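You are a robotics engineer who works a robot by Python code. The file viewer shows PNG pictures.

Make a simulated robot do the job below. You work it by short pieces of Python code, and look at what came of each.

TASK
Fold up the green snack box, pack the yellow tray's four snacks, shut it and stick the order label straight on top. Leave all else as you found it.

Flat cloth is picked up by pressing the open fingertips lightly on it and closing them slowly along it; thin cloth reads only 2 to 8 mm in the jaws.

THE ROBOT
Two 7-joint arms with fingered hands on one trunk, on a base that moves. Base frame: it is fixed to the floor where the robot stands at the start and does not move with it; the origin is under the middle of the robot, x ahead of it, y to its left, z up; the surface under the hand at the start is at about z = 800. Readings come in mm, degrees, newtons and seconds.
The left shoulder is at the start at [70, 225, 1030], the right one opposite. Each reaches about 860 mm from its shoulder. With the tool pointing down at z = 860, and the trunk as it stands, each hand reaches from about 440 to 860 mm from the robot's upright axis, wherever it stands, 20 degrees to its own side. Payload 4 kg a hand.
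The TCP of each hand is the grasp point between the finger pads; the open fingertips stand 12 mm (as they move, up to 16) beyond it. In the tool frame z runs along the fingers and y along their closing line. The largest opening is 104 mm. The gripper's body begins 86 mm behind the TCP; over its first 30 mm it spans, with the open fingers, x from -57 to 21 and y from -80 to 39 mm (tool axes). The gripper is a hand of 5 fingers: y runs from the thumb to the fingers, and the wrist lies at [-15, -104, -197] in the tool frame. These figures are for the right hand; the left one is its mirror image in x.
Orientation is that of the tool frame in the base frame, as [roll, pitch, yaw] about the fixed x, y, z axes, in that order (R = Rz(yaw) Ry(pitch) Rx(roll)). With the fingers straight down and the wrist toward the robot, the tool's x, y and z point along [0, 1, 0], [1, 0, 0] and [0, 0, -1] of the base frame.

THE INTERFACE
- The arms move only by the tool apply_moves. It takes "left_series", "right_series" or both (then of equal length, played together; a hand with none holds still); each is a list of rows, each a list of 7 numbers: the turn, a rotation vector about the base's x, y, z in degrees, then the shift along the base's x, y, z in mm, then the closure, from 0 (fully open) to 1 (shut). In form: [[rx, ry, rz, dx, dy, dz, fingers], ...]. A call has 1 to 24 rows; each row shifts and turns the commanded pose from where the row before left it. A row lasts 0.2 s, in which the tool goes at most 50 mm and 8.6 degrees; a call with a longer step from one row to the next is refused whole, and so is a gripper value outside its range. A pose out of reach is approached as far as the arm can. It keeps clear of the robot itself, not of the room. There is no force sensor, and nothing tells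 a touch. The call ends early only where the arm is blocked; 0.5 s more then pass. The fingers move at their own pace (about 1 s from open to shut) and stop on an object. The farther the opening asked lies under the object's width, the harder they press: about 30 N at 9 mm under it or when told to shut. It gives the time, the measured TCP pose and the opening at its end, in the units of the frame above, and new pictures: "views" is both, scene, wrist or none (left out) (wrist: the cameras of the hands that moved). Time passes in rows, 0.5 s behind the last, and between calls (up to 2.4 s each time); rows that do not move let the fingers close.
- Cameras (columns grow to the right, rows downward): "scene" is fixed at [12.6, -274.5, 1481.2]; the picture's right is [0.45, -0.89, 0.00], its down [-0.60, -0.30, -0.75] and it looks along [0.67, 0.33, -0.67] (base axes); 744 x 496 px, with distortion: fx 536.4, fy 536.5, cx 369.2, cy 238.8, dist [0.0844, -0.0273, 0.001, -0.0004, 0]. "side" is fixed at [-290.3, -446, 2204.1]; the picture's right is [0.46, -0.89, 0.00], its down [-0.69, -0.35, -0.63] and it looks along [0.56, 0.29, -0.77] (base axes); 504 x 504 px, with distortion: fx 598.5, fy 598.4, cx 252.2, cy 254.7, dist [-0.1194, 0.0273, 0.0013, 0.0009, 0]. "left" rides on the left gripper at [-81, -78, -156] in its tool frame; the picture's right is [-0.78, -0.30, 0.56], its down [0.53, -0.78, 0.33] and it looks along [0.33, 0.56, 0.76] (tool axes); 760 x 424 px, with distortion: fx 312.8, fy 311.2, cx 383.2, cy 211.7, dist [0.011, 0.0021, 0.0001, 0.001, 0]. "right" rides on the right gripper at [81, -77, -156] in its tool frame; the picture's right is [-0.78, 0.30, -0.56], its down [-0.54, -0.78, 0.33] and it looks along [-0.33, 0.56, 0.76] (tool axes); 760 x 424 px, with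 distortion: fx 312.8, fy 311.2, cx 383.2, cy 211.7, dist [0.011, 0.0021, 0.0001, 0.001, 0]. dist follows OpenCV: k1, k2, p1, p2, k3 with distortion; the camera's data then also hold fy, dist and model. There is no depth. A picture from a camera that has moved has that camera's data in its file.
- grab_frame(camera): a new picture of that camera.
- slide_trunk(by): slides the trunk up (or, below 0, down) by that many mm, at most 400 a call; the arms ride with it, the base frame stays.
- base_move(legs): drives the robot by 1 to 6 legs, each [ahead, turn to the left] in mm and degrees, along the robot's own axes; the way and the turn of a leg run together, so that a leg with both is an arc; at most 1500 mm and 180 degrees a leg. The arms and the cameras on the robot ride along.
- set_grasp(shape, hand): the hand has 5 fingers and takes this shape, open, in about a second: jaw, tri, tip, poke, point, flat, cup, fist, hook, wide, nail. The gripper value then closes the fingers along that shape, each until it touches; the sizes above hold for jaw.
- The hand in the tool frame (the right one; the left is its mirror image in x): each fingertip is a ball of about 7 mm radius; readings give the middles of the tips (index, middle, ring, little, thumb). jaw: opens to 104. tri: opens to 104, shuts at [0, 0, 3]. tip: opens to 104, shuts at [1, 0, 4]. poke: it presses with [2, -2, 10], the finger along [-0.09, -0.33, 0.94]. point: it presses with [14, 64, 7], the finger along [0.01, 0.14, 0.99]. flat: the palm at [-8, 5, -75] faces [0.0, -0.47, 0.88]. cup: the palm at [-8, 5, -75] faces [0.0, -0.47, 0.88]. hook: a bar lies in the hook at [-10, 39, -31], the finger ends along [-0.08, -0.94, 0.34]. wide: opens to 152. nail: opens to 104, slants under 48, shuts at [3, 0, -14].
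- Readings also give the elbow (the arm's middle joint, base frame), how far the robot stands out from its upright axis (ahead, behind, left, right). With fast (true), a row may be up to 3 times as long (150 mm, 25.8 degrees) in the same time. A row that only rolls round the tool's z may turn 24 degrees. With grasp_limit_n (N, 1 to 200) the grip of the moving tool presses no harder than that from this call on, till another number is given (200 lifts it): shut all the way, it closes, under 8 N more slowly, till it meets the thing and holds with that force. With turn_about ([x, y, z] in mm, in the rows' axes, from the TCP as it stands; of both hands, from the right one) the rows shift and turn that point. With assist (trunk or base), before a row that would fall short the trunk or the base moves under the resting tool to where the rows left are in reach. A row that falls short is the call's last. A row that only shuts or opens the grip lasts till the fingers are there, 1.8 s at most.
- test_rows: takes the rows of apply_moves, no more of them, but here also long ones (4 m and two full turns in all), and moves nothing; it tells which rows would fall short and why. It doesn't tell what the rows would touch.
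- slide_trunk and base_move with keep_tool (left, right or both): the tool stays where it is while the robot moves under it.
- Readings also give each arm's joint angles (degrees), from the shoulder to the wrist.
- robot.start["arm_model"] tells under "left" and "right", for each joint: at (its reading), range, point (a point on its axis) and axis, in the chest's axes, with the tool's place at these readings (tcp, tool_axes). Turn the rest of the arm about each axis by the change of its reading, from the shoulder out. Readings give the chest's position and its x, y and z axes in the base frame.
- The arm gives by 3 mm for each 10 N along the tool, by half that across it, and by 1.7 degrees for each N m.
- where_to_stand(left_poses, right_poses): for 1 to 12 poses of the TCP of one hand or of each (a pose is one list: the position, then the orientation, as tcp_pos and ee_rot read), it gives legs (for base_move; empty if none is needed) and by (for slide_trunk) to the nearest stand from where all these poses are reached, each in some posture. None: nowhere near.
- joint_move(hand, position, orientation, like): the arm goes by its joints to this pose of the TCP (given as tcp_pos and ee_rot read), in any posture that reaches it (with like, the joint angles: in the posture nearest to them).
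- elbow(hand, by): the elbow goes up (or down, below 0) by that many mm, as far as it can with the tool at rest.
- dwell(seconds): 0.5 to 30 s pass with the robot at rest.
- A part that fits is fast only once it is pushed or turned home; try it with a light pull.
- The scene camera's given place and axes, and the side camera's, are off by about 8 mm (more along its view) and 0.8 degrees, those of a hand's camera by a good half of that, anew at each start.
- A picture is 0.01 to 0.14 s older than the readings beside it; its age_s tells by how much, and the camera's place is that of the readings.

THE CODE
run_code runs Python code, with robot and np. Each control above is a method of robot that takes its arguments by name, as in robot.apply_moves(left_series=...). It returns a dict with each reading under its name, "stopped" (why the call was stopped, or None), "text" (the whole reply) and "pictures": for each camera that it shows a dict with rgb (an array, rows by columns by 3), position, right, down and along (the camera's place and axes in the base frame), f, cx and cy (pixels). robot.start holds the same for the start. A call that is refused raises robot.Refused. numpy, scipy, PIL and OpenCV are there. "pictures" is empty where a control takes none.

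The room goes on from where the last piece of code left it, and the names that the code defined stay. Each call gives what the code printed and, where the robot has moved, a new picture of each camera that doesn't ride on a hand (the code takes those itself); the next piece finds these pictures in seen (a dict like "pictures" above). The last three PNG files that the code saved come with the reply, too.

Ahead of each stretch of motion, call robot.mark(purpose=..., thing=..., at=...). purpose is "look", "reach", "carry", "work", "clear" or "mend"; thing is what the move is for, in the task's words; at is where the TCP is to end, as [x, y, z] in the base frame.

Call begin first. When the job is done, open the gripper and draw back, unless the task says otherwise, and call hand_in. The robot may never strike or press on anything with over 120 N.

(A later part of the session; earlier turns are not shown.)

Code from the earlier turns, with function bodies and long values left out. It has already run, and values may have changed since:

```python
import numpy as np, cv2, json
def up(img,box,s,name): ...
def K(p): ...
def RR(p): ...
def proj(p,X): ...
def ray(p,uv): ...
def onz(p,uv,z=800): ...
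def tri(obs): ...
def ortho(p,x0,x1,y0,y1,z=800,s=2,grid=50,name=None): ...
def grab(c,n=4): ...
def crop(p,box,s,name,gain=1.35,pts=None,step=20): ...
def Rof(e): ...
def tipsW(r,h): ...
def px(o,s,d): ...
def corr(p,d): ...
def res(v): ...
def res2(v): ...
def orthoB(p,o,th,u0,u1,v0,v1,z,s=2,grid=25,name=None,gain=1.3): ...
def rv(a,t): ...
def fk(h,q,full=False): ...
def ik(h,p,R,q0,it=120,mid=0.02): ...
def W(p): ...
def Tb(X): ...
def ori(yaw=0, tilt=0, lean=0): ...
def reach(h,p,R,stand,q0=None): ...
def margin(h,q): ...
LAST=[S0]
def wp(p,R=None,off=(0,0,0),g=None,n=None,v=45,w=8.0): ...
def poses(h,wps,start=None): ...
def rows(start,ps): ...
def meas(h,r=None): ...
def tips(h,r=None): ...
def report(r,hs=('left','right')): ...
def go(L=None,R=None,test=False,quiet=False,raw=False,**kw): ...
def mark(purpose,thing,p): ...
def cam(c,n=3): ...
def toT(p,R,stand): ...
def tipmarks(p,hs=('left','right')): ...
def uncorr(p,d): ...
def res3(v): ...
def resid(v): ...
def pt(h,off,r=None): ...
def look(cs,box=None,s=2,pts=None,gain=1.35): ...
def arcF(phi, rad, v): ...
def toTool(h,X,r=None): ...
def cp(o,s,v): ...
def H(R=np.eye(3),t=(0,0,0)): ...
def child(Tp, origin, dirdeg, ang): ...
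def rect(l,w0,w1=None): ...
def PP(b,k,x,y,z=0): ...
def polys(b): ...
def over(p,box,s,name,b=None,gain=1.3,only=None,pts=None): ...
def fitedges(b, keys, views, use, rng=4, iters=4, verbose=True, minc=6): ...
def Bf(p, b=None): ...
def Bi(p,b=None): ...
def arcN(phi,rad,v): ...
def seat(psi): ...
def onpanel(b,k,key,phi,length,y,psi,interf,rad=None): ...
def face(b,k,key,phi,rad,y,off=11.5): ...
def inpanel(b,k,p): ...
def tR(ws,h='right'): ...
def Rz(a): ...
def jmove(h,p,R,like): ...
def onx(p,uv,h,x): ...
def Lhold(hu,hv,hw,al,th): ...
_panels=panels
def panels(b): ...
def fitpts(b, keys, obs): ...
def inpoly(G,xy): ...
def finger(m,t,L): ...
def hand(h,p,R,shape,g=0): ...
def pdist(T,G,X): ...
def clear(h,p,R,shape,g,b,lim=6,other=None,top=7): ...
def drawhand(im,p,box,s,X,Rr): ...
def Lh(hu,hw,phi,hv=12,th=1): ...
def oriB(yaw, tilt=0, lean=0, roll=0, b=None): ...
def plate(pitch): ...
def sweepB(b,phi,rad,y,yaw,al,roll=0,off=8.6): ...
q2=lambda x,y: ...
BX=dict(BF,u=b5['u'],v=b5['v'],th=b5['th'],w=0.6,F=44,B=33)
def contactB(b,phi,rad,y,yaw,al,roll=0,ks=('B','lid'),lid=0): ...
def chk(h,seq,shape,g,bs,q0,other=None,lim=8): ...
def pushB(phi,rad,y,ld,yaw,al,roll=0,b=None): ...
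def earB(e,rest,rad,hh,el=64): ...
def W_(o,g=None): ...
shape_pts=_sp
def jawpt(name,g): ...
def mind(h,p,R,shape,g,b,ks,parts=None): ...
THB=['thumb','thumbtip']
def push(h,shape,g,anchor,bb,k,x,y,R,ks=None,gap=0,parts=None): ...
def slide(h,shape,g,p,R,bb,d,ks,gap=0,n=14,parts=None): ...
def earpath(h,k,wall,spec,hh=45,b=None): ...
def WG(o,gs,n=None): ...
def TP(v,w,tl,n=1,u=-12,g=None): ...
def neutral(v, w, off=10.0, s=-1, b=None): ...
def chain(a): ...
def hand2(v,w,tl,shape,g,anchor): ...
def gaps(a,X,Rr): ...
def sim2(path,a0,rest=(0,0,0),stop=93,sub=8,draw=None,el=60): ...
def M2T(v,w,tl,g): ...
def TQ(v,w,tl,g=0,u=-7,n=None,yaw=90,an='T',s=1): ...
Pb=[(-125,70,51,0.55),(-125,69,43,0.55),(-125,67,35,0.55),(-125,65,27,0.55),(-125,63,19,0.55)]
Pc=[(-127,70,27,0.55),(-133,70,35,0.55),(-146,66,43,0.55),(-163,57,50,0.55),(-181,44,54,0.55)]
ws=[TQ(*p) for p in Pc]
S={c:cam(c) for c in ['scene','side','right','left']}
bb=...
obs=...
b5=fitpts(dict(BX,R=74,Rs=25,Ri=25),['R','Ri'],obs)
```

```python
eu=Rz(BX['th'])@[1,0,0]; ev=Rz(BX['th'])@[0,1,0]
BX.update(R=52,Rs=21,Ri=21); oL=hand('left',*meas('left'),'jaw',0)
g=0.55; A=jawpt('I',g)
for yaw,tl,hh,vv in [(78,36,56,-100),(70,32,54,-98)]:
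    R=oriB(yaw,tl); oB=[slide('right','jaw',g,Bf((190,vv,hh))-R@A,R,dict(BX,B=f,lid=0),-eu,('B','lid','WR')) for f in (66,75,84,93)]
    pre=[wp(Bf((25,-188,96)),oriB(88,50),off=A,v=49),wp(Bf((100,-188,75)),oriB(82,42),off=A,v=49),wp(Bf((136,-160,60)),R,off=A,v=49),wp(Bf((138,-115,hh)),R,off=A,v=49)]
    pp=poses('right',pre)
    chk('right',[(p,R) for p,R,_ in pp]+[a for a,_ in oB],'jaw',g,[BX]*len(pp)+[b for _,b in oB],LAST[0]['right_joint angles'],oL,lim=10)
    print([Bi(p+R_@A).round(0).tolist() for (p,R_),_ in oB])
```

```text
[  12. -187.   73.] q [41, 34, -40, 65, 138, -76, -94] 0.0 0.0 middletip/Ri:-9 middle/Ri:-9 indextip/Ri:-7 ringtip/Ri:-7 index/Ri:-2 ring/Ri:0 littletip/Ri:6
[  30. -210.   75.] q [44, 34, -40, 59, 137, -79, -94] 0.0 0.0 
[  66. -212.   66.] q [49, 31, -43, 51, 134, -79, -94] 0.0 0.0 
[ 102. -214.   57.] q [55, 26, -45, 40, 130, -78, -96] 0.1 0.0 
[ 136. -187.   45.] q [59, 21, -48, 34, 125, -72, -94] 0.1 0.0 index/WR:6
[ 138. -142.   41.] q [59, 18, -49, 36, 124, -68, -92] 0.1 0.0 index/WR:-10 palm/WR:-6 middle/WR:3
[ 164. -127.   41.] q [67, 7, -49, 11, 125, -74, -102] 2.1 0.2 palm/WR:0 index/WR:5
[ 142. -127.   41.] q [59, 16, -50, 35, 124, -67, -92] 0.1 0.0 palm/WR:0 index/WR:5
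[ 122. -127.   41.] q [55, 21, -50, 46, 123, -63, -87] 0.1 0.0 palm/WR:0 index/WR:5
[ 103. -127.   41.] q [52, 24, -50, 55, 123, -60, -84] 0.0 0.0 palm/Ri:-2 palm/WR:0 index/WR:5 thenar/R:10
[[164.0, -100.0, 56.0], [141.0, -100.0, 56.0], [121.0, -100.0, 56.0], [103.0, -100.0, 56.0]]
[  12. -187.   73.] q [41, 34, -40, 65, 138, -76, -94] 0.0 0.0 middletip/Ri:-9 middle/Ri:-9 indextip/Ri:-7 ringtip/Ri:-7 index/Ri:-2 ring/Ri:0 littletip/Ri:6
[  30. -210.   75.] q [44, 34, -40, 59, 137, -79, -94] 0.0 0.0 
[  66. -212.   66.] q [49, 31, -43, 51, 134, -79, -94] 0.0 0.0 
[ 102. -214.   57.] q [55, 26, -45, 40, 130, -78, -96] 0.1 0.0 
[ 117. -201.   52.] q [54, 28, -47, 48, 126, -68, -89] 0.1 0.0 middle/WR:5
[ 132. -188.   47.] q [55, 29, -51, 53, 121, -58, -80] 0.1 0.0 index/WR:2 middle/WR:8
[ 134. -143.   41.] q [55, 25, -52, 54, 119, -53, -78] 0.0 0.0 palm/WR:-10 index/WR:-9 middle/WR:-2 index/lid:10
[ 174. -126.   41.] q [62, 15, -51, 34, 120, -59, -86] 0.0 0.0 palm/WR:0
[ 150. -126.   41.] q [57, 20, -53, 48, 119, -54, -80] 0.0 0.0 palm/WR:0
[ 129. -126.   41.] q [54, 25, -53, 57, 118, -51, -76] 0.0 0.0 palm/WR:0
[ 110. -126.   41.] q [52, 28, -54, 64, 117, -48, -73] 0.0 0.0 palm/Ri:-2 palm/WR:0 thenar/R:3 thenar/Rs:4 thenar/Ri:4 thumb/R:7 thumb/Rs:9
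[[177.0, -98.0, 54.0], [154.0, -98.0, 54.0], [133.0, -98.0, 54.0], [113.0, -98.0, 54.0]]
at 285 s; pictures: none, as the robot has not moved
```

```python
R=oriB(84,22); FT2=np.array([41,57,-47.5])
oB=[slide('right','flat',0,Bf((170,-98,58))-R@FT2,R,dict(BX,B=f,lid=0),-eu,('B',),parts=THB) for f in (66,76,86,95)]
g=0.55; A=jawpt('I',g)
pS=Bf((112,-178,60))-R@FT2
pre=[wp(Bf((-2,-192,98)),oriB(89,48),off=A,v=49),wp(Bf((70,-205,80)),oriB(86,36),off=A,v=49),wp(pS,R,v=49)]
pp=poses('right',pre)
chk('right',[(p,R_) for p,R_,_ in pp],'jaw',g,[BX]*len(pp),LAST[0]['right_joint angles'],oL,lim=12)
mid=[wp(Bf((120,-135,58)),R,off=FT2,v=49)]
pm=poses('right',mid,start=(pS,R,0))
chk('right',[(pS,R)]+[(p,R_) for p,R_,_ in pm]+[a for a,_ in oB],'flat',0,[BX]*(1+len(pm))+[b for _,b in oB],LAST[0]['right_joint angles'],oL,lim=12)
print([Bi(p+R_@FT2).round(0).tolist() for (p,R_),_ in oB])
tR(pre+mid+W_(oB))
```

```text
[  -1. -189.   74.] q [39, 36, -40, 69, 138, -75, -93] 0.0 0.0 middletip/Ri:-8 middle/Ri:-7 indextip/Ri:-7 ringtip/Ri:-5 index/Ri:0 ring/Ri:1 littletip/Ri:8
[   4. -215.   78.] q [41, 39, -40, 68, 137, -77, -91] 0.0 0.0 
[  39. -224.   71.] q [47, 36, -43, 60, 132, -78, -90] 0.0 0.0 
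[  74. -232.   65.] q [54, 32, -47, 51, 127, -79, -90] 0.1 0.0 
[  99. -227.   42.] q [59, 27, -50, 39, 123, -80, -93] 0.1 0.0 
[ 124. -222.   18.] q [66, 17, -52, 19, 119, -83, -101] 0.1 0.0 thumbtip/table:-6 thumb/table:7
[ 149. -217.   -5.] q [66, 16, -57, 19, 118, -78, -100] 16.8 0.6 thumbtip/table:-27 thumb/table:-13 middletip/table:-5 indextip/table:-4 ringtip/table:-1 thenar/table:9 middle/table:11
[ 149. -217.   -5.] q [67, 15, -56, 16, 118, -79, -101] 18.1 0.4 
[ 157. -174.   -7.] q [67, 11, -57, 16, 118, -76, -99] 20.7 0.4 
[ 151. -137.   -7.] q [67, 8, -57, 16, 118, -73, -97] 12.8 0.2 thumbtip/B:0 thumbtip/BR:2 thumb/B:3 thumb/BR:3 thumbtip/lid:7 thumbtip/WR:8 thumb/WR:8
[ 139. -137.   -7.] q [69, 4, -57, 6, 118, -76, -102] 0.9 0.2 thumbtip/B:0 thumbtip/BR:2 thumb/B:4 thumb/BR:4 thumbtip/lid:11
[ 129. -137.   -7.] q [70, 2, -57, 2, 118, -78, -104] 3.3 1.1 thumbtip/B:0 thumbtip/BR:3 thumb/B:4 thumb/BR:4 thenar/R:11
[ 120. -137.   -7.] q [70, 2, -56, 2, 117, -79, -104] 7.1 2.3 thumbtip/B:0 thenar/R:2 thumbtip/BR:3 thumb/B:4 thumb/BR:4 thumb/R:6 thenar/Rs:7
[[114.0, -98.0, 58.0], [102.0, -98.0, 58.0], [92.0, -98.0, 58.0], [83.0, -98.0, 58.0]]
right hand would fall short: row 7 (row 7: the arm is stretched; short by 29.0 mm and 4.0 degrees; another posture of the arm reaches the last pose; with assist the robot looks for a place from which the rows are in reach)
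at 288 s; pictures: scene, side
```

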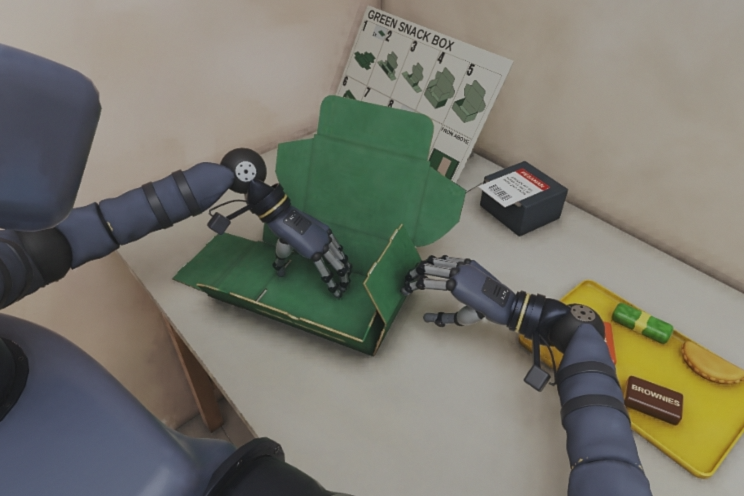

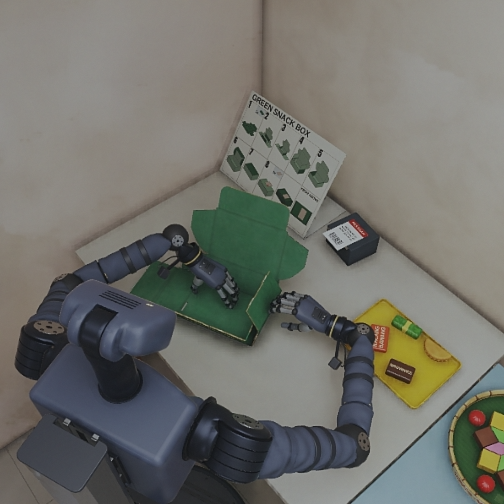

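```python
g=0.62
def earpin(Bang,e,x=55,y=50): return PP(dict(BX,B=Bang,BR=e),'BR',x,y,-1.2)
PZ=np.array([0,0,3.])
Rp=oriB(96,-10); A=jawpt('I',0.55)
pre=[wp(Bf((-5,-196,104)),oriB(90,48),off=A,v=49),wp(Bf((10,-205,150)),oriB(92,30),off=A,v=49),wp(Bf((30,-175,178)),oriB(94,8),off=PZ,g=g,v=49),wp(Bf((44,-128,160)),oriB(96,-6),off=PZ,v=49),wp(earpin(66,82)+[0,0,40],Rp,off=PZ,v=49),wp(earpin(66,82),Rp,off=PZ,v=49)]
pp=poses('right',pre)
chk('right',[(p,R_) for p,R_,_ in pp],'jaw',[x for _,_,x in pp],[BX]*len(pp),LAST[0]['right_joint angles'],oL,lim=12)
for Ba,e in ((76,85),(86,88)):
    print(clear('right',earpin(Ba,e)-Rp@PZ,Rp,'jaw',0.97,dict(BX,B=Ba,BR=e),lim=12,top=12),Bi(earpin(Ba,e)).round(0))
tR(pre)
```

```text
[  -2. -191.   77.] q [39, 37, -40, 69, 138, -76, -92] 0.0 0.0 middletip/Ri:-6 middle/Ri:-5 indextip/Ri:-5 ringtip/Ri:-3 index/Ri:2 ring/Ri:3 littletip/Ri:10
[   1. -219.   84.] q [41, 39, -40, 68, 137, -78, -91] 0.0 0.0 
[   6. -224.  102.] q [46, 41, -42, 71, 134, -77, -86] 0.0 0.0 
[  12. -229.  120.] q [50, 43, -45, 73, 130, -78, -80] 0.0 0.0 
[  17. -233.  138.] q [56, 43, -47, 74, 126, -79, -76] 0.0 0.0 
[  21. -214.  152.] q [62, 41, -51, 76, 120, -79, -69] 0.0 0.0 
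[  26. -195.  167.] q [67, 38, -55, 78, 114, -80, -62] 0.0 0.0 
[  30. -175.  181.] q [73, 35, -59, 77, 109, -82, -56] 0.0 0.0 
[  37. -152.  172.] q [77, 29, -64, 75, 104, -83, -53] 0.0 0.0 
[  44. -128.  163.] q [80, 23, -68, 72, 99, -84, -51] 0.0 0.0 thumbtip/Ri:7
[  46. -125.  138.] q [78, 22, -70, 71, 97, -83, -51] 0.0 0.0 thumbtip/Ri:-3 thumb/Ri:1
[  48. -123.  113.] q [77, 21, -71, 70, 95, -82, -52] 0.0 0.0 thumb/Ri:-5 thumbtip/Ri:-3 thenar/Ri:3
[  48. -123.   73.] q [74, 21, -73, 69, 93, -78, -54] 0.0 0.0 thenar/Ri:-5 thumb/Ri:-3 thumbtip/Ri:0 thumbtip/Rs:10 thumbtip/R:11
middletip/BR:-1 indextip/BR:-1 ringtip/BR:1 thenar/Ri:1 thumbtip/BR:2 thumb/Ri:3 littletip/BR:6 littletip/B:10 index/BR:10 littletip/lid:11 [  36. -120.   64.]
indextip/BR:-2 middletip/BR:0 thumbtip/BR:2 ringtip/BR:2 palm/lid:3 flange/WR:3 thenar/Ri:5 little/lid:5 palm/WR:5 little/B:7 littletip/B:7 littletip/BR:7 [  26. -118.   56.]
every row is in reach
at 290 s; pictures: scene, side
```

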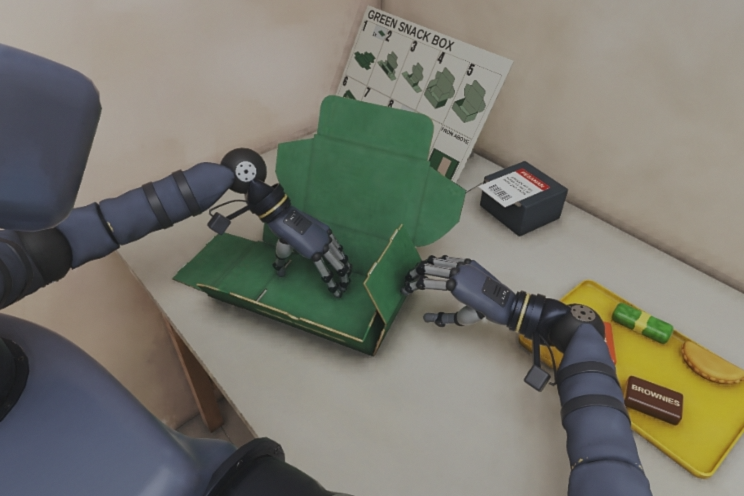

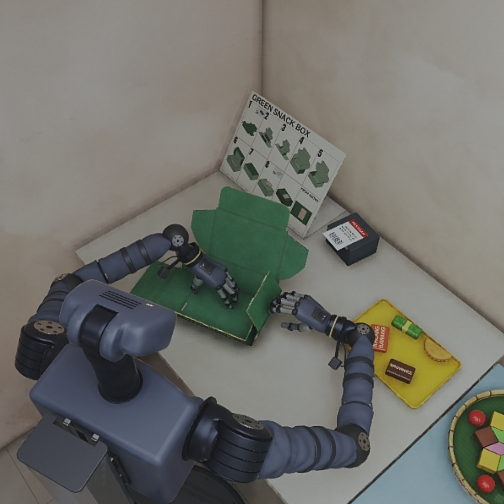

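```python
pre1=[wp(Bf((-5,-200,104)),oriB(90,48),off=A,v=49),wp(Bf((10,-210,150)),oriB(92,30),off=A,v=49),wp(Bf((30,-178,180)),oriB(94,8),off=PZ,g=0.68,v=49),wp(Bf((42,-128,172)),oriB(95,-6),off=PZ,v=49)]
mark('mend','back wall of the green snack box (by its right ear)',poses('right',pre1)[-1][0])
r=go(R=pre1)
S={c:cam(c) for c in ['scene','side','right','left']}
over(S['right'],(0,0,760,424),2,'v1.png',BX,gain=1.2,only=['R','Rs','Ri','BR','FR'])
over(S['scene'],(300,180,480,380),5,'v0.png',BX,only=['R','Rs','Ri','BR'])
over(S['left'],(120,0,520,200),4,'v2.png',BX,gain=1.8,only=['R','Rs','Ri','BR','FR'])
```

```text
t292.9 right tcp [131.9 -41.  174.4] err [ 3.8 -0.1 -0.6] rot [-0.3 -0.1 -0.1] w 31.5 q [80, 23, -66, 72, 98, -86, -50] elb [  55. -375.  306.] chest 1152.0
    tips [[114.9, -23.3, 167.4], [129.8, -15.6, 168.4], [143.7, -61.9, 174.4]] tool [[6.0, 24.4, 4.3], [-10.8, 23.6, 3.4], [0.1, -23.9, 2.6]]
at 299 s; pictures: scene, side, v1.png, v0.png, v2.png
```

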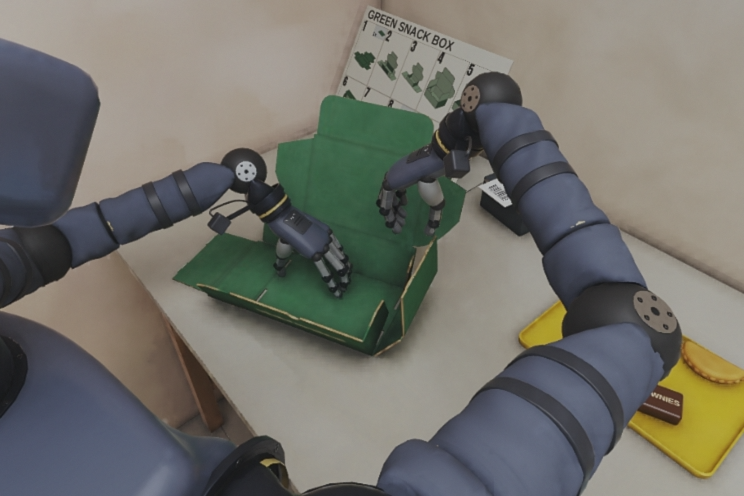

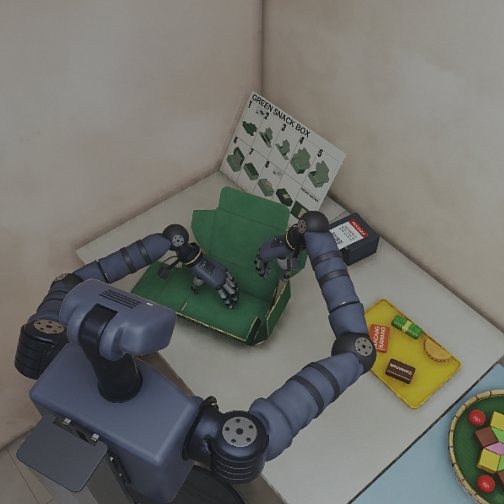

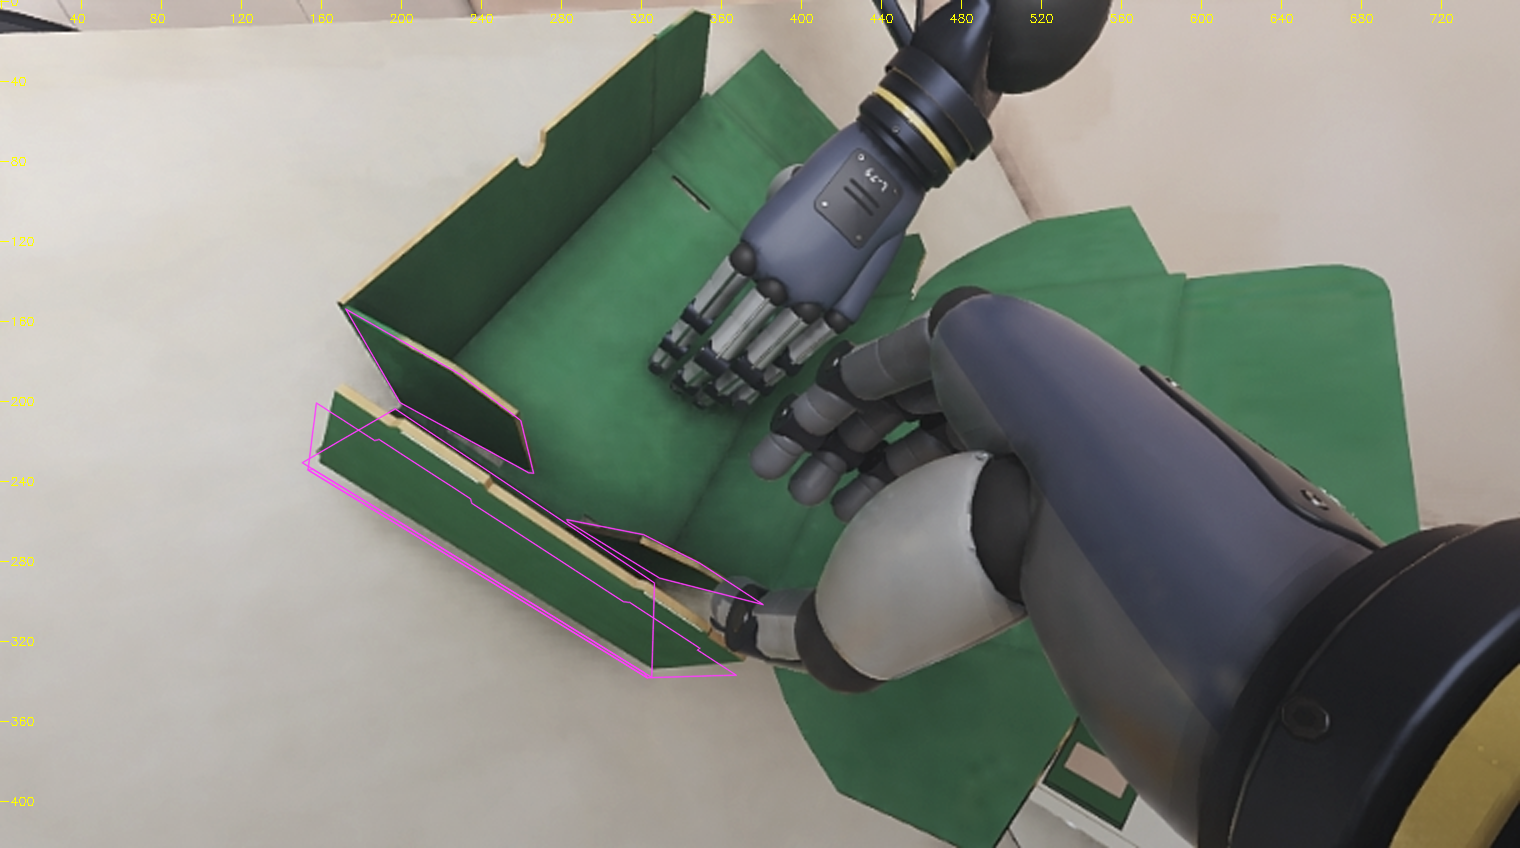

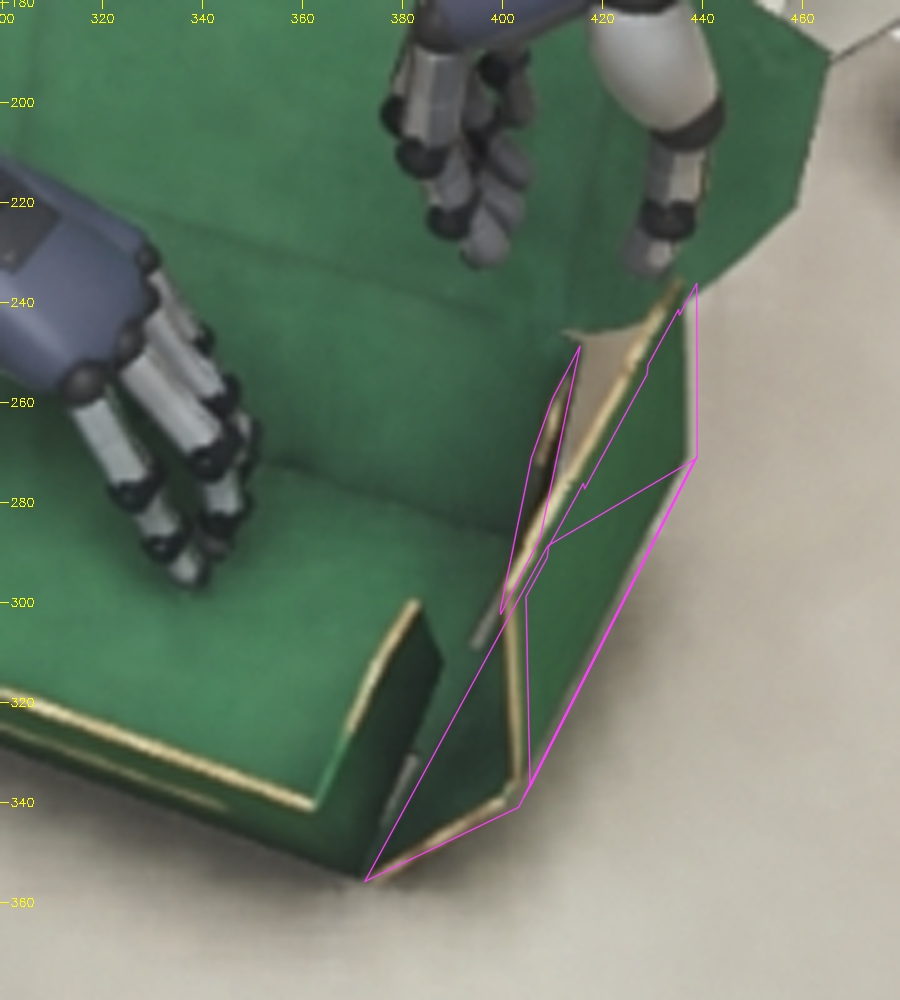

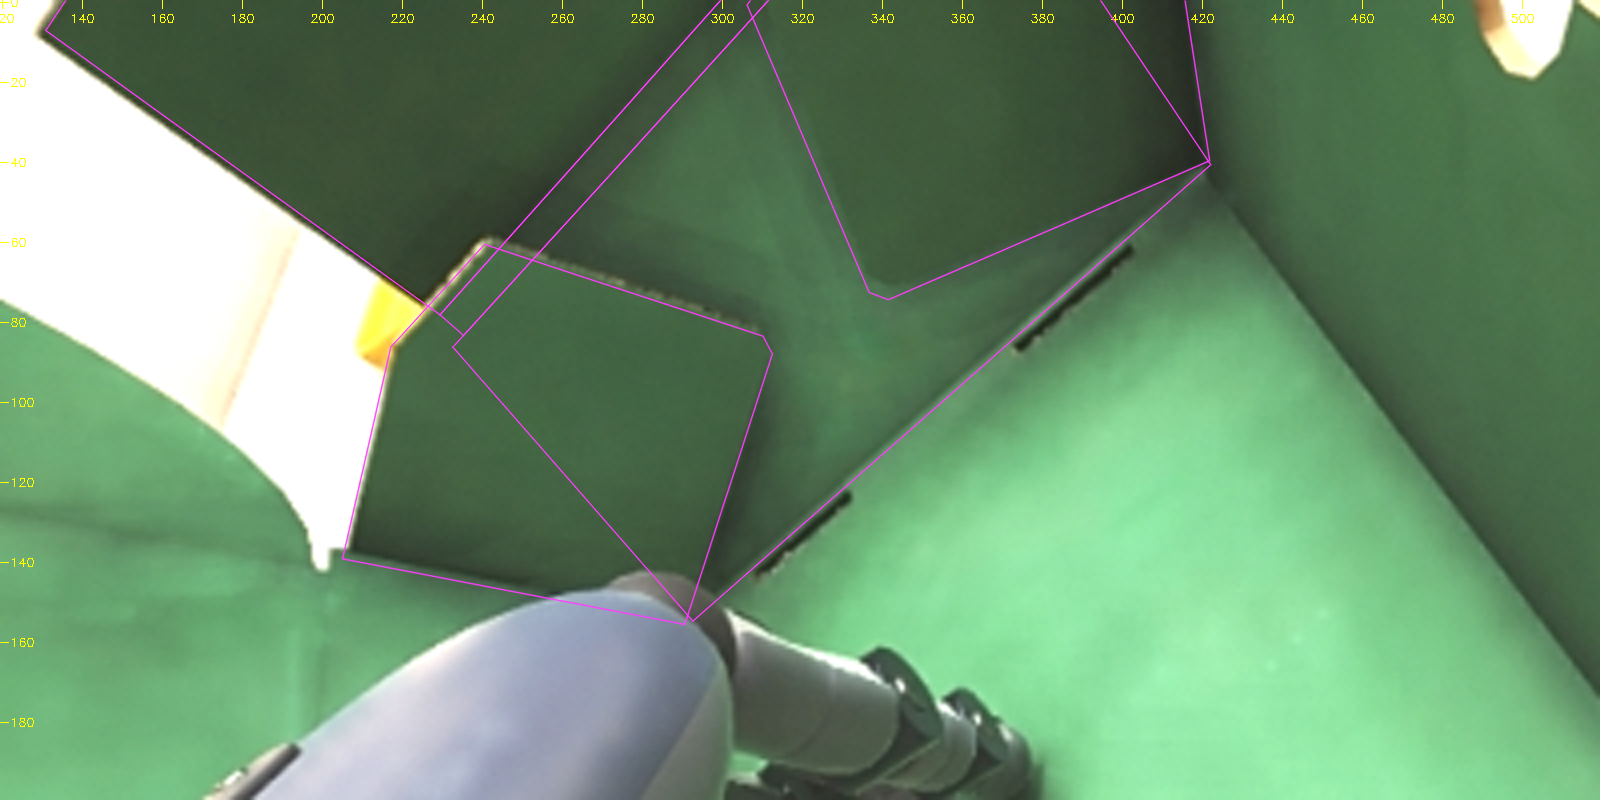

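```python
import inspect
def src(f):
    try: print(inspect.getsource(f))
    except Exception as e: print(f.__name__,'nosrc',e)
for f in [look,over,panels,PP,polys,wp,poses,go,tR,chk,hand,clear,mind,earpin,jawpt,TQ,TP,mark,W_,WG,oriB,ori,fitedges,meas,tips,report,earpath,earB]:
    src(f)
```

```text
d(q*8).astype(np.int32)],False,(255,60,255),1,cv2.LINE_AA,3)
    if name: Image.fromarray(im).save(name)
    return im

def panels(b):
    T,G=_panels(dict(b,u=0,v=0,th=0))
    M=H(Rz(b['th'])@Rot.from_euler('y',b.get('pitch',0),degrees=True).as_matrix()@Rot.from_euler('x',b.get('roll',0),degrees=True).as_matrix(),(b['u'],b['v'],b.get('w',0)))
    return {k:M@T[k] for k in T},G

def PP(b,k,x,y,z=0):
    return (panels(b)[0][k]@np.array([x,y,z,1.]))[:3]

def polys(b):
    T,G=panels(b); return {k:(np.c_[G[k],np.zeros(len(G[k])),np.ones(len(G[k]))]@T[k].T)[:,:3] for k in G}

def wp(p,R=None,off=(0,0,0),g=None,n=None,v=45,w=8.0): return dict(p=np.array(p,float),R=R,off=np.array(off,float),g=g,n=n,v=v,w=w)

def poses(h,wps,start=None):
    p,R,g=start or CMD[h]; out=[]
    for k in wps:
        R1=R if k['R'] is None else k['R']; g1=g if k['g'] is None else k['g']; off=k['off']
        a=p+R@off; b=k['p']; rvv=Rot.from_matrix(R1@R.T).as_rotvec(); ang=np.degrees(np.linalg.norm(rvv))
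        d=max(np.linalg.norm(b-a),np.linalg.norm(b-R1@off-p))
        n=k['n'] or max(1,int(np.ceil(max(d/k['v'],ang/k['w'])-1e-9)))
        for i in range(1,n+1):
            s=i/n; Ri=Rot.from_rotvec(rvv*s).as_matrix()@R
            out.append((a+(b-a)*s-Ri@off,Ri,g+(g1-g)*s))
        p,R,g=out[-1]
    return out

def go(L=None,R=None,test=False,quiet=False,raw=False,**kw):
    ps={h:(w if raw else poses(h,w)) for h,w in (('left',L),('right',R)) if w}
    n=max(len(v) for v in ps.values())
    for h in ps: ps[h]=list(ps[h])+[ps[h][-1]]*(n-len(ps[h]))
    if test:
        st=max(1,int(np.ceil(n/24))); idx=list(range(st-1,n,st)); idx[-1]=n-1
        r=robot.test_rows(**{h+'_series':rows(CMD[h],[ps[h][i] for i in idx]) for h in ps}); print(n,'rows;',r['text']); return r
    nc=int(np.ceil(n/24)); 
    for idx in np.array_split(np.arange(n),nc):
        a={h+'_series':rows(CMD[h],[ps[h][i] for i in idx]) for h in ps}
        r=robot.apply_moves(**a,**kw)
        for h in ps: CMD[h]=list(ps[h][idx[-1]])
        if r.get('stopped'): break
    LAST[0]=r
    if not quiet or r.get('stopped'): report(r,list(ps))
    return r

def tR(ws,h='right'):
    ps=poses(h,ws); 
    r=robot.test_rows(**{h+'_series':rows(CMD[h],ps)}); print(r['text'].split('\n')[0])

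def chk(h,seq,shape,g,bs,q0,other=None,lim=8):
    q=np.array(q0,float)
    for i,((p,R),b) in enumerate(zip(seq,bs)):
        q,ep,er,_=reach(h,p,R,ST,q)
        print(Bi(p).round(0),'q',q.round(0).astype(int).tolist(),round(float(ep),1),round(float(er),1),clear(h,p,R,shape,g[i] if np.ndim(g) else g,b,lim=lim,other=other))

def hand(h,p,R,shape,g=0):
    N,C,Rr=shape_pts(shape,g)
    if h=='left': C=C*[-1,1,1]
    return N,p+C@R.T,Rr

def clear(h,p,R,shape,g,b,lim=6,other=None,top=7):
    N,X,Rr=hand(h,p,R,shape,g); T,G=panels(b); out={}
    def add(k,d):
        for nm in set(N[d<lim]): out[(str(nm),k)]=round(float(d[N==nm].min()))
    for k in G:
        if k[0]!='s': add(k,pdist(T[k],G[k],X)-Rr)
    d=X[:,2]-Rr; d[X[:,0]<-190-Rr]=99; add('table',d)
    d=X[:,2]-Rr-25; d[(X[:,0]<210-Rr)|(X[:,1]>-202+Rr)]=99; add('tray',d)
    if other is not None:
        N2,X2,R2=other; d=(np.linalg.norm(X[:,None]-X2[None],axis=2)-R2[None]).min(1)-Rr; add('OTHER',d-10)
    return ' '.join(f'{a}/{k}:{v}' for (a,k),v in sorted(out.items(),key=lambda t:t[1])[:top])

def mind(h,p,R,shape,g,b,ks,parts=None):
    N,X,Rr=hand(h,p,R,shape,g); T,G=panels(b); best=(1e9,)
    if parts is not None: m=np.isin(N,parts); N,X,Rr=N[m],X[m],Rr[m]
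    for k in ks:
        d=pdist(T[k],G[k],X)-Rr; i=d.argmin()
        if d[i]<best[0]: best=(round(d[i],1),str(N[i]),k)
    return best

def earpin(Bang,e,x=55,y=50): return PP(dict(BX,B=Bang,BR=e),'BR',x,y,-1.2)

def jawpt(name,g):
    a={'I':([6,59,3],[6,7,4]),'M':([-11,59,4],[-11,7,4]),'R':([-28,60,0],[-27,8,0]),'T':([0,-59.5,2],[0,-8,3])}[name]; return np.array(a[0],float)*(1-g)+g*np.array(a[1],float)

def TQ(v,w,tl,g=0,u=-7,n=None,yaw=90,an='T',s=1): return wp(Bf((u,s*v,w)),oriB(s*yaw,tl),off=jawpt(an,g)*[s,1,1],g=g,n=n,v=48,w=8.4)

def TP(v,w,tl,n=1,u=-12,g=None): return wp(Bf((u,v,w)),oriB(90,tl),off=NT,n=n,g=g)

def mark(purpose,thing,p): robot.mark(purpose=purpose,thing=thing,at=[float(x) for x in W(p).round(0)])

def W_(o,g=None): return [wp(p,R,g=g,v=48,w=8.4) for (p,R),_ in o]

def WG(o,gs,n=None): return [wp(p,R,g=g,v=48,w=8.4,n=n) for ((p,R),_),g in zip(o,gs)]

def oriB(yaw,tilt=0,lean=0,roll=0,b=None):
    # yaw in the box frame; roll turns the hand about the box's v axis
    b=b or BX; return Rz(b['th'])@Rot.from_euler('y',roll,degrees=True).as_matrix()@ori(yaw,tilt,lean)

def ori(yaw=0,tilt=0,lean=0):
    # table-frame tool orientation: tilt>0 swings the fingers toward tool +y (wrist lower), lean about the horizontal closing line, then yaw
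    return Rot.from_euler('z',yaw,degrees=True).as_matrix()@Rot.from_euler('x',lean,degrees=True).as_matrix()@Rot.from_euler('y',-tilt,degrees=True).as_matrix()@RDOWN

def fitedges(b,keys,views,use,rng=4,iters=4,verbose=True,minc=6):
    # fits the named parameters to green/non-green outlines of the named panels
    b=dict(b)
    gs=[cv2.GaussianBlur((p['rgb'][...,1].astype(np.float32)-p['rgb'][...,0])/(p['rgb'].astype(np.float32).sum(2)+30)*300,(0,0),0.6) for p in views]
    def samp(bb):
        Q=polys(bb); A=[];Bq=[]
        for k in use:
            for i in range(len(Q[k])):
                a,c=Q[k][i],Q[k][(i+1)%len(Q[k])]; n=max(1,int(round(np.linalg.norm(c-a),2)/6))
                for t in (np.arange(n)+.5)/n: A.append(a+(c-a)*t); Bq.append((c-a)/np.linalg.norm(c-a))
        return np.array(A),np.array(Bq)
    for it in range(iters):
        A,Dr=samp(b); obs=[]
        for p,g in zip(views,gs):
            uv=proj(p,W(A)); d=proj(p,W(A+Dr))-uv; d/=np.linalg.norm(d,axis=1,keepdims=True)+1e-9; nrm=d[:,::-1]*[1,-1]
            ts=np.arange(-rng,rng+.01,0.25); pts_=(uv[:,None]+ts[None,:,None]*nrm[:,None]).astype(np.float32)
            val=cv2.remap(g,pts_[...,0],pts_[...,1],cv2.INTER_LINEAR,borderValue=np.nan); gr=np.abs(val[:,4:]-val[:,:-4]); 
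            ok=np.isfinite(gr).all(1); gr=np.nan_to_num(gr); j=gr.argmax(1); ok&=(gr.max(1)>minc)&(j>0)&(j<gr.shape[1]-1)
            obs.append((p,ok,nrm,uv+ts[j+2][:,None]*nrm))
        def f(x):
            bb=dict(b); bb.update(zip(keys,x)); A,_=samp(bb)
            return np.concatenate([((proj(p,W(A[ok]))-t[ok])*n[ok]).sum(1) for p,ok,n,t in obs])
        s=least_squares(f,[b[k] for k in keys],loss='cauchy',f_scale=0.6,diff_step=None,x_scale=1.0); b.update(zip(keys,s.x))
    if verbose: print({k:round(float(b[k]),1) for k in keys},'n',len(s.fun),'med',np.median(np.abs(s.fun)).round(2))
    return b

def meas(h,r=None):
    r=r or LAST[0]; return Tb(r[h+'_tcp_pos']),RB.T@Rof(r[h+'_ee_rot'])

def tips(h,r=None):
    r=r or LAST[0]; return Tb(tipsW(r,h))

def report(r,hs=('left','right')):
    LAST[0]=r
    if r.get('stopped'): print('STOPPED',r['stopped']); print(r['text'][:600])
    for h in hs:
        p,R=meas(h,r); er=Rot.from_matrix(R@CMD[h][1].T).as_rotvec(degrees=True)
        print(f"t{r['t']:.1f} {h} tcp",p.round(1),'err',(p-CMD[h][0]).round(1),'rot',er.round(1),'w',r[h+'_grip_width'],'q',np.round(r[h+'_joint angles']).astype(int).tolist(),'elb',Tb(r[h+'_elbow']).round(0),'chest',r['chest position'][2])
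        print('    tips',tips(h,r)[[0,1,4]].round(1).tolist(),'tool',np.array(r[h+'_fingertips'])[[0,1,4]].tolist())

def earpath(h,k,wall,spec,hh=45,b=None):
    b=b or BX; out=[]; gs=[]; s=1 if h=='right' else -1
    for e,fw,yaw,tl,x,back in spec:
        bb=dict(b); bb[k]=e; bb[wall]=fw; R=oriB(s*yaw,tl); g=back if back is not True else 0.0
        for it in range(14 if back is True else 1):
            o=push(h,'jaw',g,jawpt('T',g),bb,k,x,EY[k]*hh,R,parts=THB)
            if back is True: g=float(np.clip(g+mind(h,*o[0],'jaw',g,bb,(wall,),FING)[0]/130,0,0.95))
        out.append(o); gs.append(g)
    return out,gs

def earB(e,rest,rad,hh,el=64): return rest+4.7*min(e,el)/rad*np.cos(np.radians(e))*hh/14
at 299 s; pictures: none, as the robot has not moved
```

```python
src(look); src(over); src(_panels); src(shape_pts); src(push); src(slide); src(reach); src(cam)
S=look(['scene','left','right'])
```

```text
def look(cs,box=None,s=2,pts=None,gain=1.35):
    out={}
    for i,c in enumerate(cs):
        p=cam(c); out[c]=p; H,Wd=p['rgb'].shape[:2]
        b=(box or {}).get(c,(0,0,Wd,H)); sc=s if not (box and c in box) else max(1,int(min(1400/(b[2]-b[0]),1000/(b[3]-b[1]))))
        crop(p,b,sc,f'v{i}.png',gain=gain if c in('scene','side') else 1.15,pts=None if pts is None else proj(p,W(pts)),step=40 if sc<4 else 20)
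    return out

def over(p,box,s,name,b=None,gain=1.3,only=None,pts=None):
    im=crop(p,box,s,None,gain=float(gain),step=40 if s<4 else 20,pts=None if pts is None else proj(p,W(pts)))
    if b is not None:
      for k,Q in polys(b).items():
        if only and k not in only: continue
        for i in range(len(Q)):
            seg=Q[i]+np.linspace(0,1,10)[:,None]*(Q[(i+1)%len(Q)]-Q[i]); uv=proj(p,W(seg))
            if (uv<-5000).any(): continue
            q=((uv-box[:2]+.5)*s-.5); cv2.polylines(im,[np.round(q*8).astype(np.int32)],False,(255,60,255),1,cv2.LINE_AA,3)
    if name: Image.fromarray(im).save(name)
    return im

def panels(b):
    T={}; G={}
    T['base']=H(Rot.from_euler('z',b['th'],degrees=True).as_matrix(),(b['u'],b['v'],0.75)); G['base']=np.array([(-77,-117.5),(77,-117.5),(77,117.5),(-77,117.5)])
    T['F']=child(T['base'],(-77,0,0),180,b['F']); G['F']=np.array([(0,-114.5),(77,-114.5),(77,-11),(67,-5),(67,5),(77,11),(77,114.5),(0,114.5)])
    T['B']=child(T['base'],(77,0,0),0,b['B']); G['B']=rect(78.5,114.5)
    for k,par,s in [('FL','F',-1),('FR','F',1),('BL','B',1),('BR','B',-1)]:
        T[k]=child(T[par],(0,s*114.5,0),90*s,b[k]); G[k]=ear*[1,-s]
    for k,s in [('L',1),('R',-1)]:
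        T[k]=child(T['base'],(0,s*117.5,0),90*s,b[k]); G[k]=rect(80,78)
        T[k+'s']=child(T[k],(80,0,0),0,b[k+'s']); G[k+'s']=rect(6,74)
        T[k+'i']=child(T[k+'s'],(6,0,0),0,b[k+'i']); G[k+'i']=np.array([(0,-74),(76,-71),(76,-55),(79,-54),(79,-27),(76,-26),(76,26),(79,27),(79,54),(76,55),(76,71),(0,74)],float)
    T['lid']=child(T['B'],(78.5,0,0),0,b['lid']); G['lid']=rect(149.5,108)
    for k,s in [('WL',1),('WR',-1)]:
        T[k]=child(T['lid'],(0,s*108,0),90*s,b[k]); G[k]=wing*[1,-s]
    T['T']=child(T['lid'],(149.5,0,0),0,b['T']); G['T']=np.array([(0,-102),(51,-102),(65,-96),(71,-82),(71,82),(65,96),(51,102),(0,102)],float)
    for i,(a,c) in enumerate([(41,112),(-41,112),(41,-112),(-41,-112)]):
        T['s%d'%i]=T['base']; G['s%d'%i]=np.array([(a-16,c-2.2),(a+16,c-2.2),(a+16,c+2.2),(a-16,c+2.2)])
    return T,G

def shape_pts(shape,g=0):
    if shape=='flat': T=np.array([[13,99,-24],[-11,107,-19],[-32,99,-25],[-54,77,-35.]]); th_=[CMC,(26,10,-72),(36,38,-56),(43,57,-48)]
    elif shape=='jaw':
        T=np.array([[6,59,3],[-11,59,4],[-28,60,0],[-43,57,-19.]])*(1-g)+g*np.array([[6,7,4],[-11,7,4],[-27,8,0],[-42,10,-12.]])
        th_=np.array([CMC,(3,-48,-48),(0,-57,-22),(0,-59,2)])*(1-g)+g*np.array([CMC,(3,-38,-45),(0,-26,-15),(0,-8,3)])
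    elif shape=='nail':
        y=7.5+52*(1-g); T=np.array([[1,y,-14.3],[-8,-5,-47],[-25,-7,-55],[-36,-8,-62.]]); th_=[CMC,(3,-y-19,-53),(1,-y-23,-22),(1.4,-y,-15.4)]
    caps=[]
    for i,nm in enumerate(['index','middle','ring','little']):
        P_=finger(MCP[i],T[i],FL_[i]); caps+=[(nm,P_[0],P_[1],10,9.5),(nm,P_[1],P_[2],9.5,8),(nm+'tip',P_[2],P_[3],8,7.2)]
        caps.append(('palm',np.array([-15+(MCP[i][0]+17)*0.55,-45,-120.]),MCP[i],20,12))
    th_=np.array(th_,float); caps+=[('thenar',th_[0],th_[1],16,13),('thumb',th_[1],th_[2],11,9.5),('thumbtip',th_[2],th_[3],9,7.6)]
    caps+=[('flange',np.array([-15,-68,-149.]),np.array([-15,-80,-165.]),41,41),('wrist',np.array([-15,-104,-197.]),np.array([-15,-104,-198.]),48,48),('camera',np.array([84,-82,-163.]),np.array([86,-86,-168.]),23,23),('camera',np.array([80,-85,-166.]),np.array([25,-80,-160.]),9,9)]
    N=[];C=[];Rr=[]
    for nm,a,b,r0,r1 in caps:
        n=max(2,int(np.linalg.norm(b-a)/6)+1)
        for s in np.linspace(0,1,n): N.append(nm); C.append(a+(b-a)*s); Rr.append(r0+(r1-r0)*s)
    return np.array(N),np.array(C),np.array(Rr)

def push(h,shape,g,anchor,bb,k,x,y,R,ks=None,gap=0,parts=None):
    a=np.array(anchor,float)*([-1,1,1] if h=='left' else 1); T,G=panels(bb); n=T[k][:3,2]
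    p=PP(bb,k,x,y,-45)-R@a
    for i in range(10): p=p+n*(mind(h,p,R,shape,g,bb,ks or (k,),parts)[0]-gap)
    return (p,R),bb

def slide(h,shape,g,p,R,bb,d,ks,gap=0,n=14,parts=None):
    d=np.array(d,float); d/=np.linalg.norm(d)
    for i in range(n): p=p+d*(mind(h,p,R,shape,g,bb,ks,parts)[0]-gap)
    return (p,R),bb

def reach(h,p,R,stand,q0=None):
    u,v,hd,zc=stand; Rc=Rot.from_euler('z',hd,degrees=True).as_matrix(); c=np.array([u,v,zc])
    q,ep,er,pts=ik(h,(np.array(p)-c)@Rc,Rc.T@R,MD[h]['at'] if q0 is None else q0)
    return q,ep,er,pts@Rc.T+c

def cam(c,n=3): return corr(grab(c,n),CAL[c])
at 306 s; pictures: v0.png, v1.png, v2.png
```

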